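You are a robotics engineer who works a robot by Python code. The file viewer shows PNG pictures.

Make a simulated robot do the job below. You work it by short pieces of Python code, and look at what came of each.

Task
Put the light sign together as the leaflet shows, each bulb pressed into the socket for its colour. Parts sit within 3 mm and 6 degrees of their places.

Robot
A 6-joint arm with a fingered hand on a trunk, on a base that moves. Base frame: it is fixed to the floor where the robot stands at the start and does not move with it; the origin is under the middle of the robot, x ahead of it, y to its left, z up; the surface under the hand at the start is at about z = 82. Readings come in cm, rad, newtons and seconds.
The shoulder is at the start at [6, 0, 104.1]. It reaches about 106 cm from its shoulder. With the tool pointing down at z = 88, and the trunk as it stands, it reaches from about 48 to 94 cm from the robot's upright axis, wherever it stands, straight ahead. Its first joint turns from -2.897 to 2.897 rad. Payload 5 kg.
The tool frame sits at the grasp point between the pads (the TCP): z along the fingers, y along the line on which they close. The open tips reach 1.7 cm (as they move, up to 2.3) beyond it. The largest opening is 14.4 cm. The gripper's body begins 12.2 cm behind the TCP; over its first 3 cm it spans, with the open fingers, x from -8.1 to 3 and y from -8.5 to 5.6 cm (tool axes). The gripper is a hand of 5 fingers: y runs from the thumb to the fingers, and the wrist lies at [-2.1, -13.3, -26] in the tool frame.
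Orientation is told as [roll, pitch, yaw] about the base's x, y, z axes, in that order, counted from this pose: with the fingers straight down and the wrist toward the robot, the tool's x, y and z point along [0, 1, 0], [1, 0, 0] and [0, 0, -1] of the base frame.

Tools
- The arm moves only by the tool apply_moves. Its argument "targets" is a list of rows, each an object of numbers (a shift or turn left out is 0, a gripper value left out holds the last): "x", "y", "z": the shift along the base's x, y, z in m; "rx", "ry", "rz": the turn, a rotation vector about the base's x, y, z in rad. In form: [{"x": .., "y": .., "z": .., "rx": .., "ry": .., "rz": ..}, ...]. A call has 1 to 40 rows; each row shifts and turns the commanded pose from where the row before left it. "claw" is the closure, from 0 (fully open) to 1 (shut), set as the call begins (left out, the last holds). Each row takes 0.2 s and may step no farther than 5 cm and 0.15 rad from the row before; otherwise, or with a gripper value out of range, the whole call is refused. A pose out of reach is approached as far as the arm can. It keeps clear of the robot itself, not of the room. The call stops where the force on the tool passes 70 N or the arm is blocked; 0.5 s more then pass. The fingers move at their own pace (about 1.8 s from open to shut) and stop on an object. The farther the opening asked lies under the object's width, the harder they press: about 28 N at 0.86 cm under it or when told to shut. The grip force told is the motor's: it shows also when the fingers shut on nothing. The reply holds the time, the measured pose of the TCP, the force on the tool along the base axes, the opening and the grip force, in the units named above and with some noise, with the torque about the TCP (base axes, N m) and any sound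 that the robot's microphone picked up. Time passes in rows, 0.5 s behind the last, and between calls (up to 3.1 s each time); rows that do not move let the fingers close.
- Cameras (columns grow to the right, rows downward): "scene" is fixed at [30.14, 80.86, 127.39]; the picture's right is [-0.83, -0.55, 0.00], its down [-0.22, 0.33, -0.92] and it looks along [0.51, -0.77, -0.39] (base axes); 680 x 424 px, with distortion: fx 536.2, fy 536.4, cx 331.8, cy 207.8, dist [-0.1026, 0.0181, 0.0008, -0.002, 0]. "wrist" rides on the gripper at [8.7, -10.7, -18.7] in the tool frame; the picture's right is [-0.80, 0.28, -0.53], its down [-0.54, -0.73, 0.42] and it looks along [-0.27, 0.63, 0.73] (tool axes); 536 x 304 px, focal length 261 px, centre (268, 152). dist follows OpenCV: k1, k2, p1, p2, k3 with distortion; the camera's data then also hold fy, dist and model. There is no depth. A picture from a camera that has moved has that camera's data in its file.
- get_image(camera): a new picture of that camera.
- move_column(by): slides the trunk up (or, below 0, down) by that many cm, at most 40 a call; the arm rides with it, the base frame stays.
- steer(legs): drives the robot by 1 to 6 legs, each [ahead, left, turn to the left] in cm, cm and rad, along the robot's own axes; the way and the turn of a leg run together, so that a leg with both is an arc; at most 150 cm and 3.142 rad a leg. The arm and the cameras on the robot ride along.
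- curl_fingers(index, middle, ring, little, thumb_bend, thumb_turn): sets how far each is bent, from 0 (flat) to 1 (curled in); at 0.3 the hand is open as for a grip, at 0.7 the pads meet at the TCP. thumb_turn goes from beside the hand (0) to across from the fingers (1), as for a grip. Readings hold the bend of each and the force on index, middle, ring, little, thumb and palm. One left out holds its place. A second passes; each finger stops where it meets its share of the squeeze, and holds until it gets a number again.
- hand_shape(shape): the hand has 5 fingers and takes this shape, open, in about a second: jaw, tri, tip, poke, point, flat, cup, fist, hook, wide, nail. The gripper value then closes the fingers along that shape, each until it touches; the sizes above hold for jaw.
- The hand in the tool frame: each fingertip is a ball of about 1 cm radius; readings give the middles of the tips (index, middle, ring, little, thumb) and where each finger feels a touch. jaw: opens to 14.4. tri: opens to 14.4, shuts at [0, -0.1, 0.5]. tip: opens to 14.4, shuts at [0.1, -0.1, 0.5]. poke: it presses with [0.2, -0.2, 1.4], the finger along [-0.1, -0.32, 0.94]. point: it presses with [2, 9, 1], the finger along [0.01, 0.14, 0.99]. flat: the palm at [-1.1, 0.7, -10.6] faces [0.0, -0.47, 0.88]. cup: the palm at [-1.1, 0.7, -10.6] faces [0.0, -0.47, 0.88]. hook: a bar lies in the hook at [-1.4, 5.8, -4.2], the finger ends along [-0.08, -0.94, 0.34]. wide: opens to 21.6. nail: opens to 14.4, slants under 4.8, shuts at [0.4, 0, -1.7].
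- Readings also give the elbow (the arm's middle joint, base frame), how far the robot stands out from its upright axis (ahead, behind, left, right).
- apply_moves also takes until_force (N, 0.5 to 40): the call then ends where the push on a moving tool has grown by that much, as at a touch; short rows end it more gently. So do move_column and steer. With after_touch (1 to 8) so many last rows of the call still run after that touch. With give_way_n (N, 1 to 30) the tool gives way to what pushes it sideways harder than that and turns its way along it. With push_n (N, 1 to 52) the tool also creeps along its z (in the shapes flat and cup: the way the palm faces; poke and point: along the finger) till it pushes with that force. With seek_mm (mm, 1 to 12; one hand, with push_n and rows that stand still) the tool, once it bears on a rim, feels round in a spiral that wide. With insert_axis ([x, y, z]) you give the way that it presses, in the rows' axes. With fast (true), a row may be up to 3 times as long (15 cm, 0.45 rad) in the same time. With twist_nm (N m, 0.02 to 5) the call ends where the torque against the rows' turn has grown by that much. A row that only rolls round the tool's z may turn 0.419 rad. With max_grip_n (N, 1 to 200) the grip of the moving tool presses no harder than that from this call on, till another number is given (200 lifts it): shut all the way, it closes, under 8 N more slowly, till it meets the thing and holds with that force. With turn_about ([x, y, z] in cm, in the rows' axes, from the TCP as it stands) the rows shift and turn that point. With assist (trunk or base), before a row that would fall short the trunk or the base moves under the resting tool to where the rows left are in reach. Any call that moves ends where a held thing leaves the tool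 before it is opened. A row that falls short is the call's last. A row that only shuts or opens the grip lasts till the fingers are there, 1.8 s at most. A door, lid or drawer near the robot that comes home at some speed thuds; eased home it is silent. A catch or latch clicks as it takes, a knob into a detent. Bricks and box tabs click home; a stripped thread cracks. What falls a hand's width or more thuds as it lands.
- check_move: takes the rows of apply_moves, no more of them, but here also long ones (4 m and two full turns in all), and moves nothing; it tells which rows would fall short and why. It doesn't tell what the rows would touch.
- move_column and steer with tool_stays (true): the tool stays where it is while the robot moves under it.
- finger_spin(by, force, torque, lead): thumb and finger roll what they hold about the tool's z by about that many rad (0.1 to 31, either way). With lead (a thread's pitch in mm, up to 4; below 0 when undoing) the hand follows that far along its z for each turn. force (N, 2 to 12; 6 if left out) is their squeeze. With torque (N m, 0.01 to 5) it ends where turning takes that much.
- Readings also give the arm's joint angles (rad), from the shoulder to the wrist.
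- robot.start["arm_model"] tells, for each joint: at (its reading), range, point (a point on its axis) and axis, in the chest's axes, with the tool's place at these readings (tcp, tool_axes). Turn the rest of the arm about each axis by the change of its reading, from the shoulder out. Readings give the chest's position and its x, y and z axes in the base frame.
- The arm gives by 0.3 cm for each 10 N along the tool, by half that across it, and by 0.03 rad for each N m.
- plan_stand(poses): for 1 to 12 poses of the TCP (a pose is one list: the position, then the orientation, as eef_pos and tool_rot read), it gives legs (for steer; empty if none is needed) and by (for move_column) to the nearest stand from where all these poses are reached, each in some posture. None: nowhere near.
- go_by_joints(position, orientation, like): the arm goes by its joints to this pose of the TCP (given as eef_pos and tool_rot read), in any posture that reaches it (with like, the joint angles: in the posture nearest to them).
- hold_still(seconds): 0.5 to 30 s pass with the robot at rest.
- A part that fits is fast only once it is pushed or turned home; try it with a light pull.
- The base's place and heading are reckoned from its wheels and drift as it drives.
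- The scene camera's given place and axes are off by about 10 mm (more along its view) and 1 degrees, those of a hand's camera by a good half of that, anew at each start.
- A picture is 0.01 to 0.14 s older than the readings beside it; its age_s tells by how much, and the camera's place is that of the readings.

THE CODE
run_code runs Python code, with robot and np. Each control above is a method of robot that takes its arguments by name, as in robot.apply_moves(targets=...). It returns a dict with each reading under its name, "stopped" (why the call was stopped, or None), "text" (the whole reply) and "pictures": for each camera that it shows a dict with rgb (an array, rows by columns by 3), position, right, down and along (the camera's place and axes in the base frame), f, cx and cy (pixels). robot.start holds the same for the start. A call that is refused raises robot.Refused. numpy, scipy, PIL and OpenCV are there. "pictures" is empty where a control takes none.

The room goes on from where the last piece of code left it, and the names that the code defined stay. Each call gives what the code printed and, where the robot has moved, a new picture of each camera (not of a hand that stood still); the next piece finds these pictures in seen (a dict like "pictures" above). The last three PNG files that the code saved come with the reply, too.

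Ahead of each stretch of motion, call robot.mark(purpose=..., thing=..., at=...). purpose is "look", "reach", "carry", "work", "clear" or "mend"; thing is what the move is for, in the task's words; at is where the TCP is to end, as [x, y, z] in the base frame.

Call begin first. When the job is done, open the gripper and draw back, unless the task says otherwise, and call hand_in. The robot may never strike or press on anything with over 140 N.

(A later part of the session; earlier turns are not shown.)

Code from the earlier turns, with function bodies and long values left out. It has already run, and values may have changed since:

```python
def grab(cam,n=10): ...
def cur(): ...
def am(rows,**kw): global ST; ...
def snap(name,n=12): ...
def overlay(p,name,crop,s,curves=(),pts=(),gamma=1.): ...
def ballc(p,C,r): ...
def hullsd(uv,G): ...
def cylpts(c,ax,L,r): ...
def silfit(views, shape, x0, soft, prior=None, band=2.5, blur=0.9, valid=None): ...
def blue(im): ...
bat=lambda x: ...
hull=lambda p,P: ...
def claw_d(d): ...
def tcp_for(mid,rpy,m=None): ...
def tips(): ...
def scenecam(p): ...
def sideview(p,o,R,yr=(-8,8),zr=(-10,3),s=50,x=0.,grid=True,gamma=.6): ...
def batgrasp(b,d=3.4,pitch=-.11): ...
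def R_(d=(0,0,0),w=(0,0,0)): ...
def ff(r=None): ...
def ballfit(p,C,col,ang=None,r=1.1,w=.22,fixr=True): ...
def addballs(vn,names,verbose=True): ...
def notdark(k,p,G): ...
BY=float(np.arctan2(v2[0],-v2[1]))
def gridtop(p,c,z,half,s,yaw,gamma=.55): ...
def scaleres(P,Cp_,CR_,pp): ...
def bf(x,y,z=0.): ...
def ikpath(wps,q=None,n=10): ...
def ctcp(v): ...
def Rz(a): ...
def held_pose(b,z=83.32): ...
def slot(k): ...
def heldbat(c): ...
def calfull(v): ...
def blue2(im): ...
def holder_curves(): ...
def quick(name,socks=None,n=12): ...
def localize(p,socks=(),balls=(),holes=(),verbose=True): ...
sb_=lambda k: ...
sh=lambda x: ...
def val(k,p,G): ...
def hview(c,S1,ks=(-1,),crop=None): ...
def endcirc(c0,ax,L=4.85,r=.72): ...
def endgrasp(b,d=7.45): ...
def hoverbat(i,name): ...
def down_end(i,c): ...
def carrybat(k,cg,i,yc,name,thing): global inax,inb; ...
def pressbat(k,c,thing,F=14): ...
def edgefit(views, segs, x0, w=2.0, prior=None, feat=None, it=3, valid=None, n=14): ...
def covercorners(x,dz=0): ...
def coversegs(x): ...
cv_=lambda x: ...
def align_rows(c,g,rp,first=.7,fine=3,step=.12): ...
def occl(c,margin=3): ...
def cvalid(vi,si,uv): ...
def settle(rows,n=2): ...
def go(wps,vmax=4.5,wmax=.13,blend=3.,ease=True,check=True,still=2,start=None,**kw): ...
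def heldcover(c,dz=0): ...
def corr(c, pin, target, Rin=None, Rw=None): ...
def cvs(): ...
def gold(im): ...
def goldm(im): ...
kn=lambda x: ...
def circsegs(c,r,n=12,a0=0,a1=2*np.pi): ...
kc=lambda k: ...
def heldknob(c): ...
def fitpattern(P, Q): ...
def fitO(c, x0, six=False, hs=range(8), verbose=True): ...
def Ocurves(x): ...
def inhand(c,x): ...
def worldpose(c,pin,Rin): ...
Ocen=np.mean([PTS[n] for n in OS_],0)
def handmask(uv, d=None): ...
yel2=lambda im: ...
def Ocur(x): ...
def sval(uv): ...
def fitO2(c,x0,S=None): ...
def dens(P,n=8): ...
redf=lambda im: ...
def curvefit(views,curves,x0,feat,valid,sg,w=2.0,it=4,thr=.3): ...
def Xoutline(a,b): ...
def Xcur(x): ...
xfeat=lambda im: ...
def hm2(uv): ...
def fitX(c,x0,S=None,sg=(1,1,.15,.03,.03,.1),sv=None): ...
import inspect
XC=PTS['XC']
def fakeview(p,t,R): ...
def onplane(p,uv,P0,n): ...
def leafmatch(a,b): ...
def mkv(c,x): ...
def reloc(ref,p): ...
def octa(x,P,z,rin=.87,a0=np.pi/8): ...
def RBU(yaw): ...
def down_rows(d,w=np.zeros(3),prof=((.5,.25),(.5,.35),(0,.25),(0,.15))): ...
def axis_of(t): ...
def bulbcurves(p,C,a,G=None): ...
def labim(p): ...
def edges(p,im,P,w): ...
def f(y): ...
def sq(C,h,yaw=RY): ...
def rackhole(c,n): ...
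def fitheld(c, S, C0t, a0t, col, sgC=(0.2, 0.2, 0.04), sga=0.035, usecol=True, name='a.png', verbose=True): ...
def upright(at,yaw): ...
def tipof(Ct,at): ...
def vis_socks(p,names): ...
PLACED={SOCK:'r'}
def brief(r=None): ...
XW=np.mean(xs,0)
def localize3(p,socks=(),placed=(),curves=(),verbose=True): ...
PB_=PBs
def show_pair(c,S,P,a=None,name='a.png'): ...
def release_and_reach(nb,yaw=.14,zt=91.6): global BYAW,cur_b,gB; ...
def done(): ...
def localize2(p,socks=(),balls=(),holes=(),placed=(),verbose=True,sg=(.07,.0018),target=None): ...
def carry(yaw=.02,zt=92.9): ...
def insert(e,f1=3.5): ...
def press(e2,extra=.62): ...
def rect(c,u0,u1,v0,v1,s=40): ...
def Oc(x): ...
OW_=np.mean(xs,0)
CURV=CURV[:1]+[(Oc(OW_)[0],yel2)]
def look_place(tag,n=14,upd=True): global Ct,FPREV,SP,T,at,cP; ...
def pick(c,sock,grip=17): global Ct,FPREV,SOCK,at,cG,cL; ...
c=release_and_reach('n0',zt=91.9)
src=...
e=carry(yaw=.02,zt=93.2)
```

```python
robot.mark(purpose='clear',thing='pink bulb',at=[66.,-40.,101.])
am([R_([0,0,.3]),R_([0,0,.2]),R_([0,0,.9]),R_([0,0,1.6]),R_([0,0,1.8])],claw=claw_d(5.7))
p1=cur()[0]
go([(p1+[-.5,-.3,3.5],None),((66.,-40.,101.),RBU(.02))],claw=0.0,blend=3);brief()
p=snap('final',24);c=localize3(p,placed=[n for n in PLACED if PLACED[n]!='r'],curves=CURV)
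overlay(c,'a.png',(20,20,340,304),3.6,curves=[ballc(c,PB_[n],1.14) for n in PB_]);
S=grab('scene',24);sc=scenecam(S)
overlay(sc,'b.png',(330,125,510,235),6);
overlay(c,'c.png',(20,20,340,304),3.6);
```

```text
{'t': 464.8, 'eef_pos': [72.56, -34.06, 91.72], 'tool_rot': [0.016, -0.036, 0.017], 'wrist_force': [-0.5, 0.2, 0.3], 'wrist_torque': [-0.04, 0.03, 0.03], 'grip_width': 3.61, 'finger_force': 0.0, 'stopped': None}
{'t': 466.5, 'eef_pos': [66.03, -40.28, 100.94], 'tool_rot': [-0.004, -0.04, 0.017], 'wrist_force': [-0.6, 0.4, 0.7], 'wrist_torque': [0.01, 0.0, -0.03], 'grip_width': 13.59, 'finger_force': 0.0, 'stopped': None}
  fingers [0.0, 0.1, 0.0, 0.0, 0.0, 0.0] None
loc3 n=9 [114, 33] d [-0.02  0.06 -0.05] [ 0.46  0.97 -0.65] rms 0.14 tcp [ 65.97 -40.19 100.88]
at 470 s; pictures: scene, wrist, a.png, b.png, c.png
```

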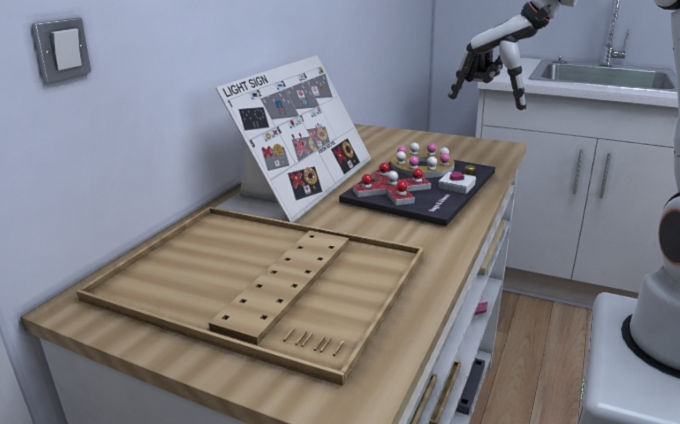

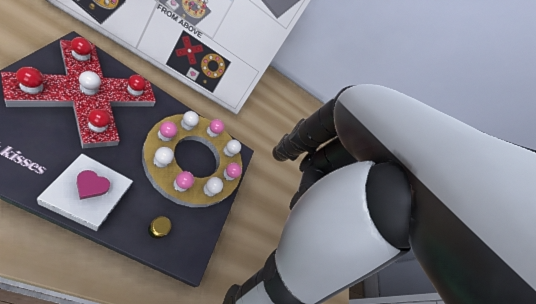

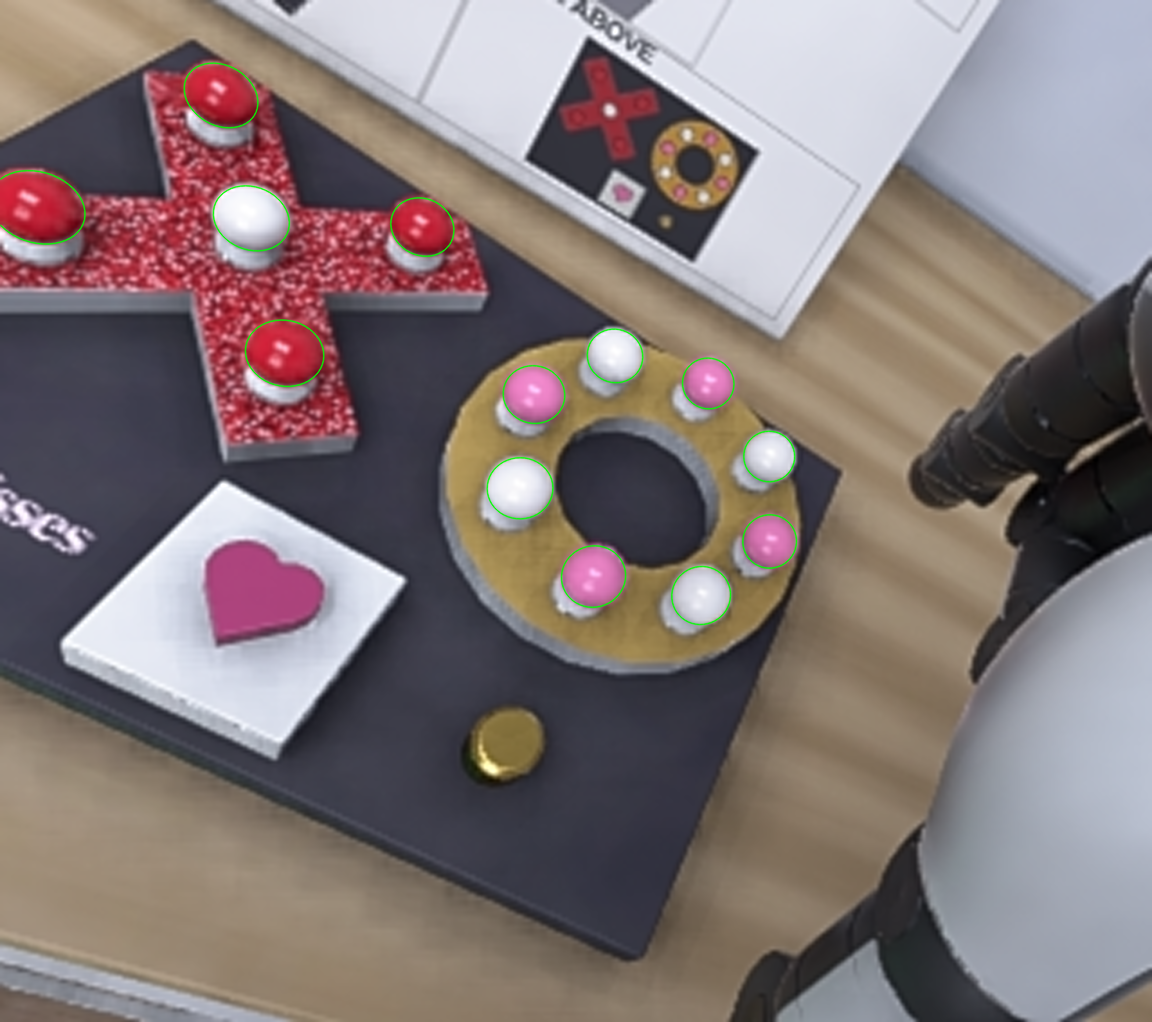

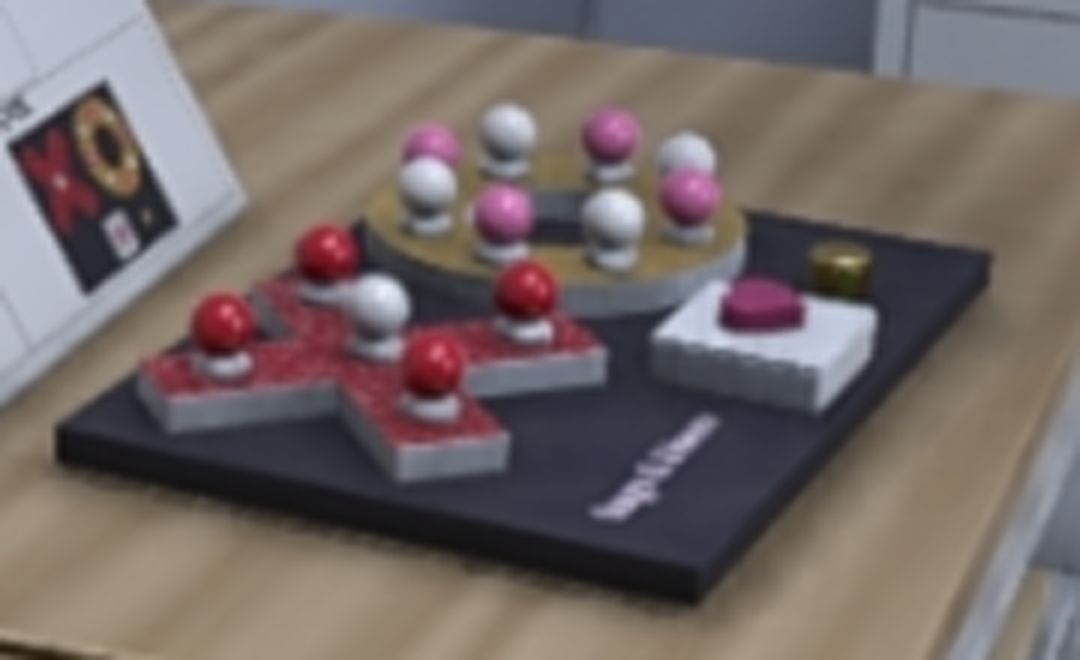

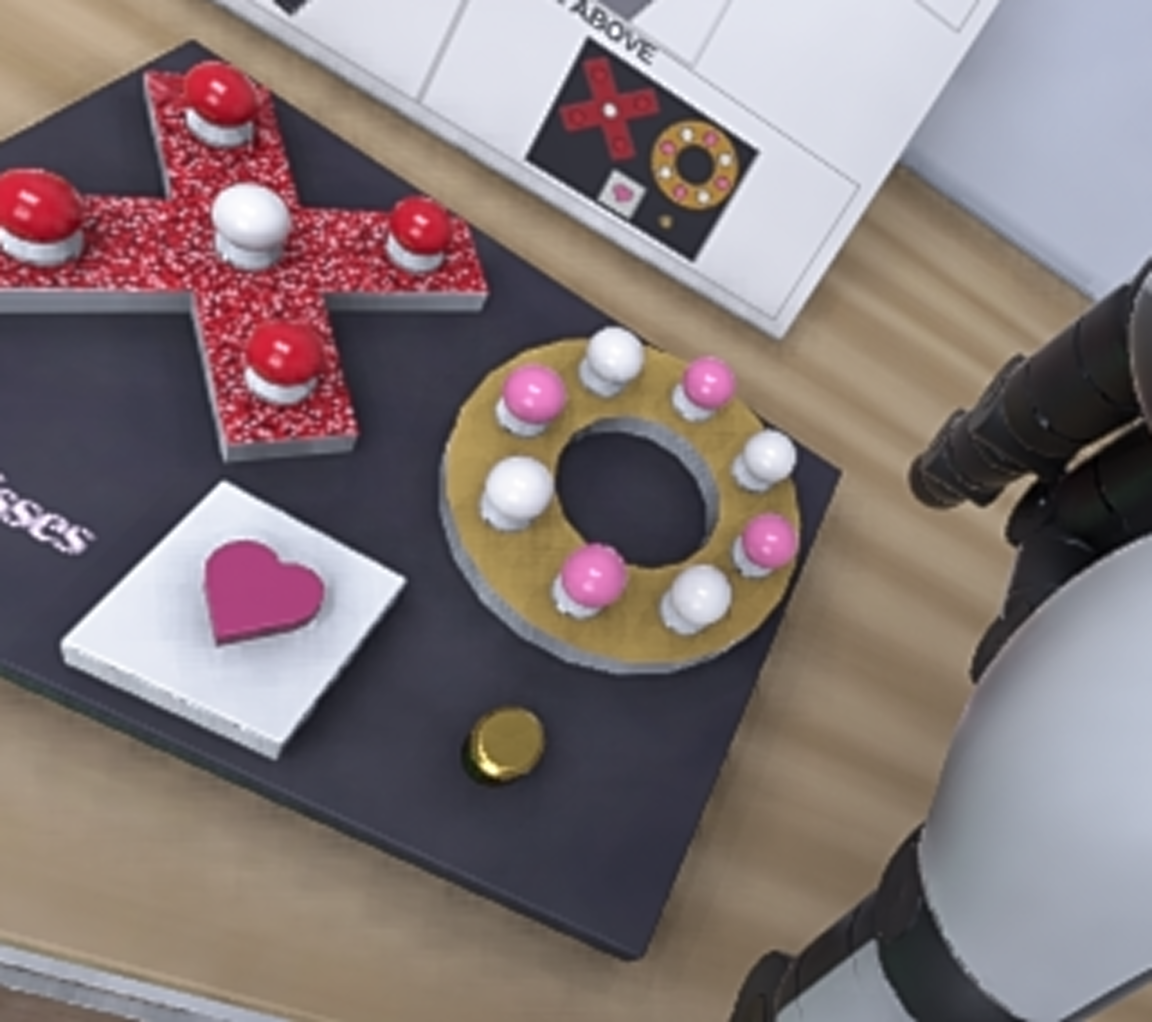

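```python
for n in PB_:
    C,r_,e_=ballfit(c,PB_[n],PLACED[n],r=1.14,fixr=False)
    print(n,PLACED[n],'offset mm %.1f'%(10*np.linalg.norm(C-PB_[n])),'r %.2f'%r_)
print('X off mm',np.round((XW[:2]-XC[:2])*10,1),'yaw deg %.1f'%((XW[5]-BY)*57.3),'O off mm',np.round((OW_[:2]-Ocen[:2])*10,1))
```

```text
XSE r offset mm 0.5 r 1.10
XNE r offset mm 0.5 r 1.09
XSW r offset mm 0.6 r 1.12
XNW r offset mm 0.2 r 1.08
XC w offset mm 0.2 r 1.18
OE p offset mm 0.3 r 1.11
OW p offset mm 0.3 r 1.14
ONE w offset mm 0.3 r 1.16
OSE w offset mm 0.2 r 1.16
ONW w offset mm 0.4 r 1.16
OSW w offset mm 0.2 r 1.16
ON p offset mm 0.5 r 1.10
OS p offset mm 0.2 r 1.13
X off mm [0.7 0.6] yaw deg -0.1 O off mm [0.3 0.1]
at 470 s; pictures: none, as the robot has not moved
```

Request:
hand_in()

```text
Handed in.
```

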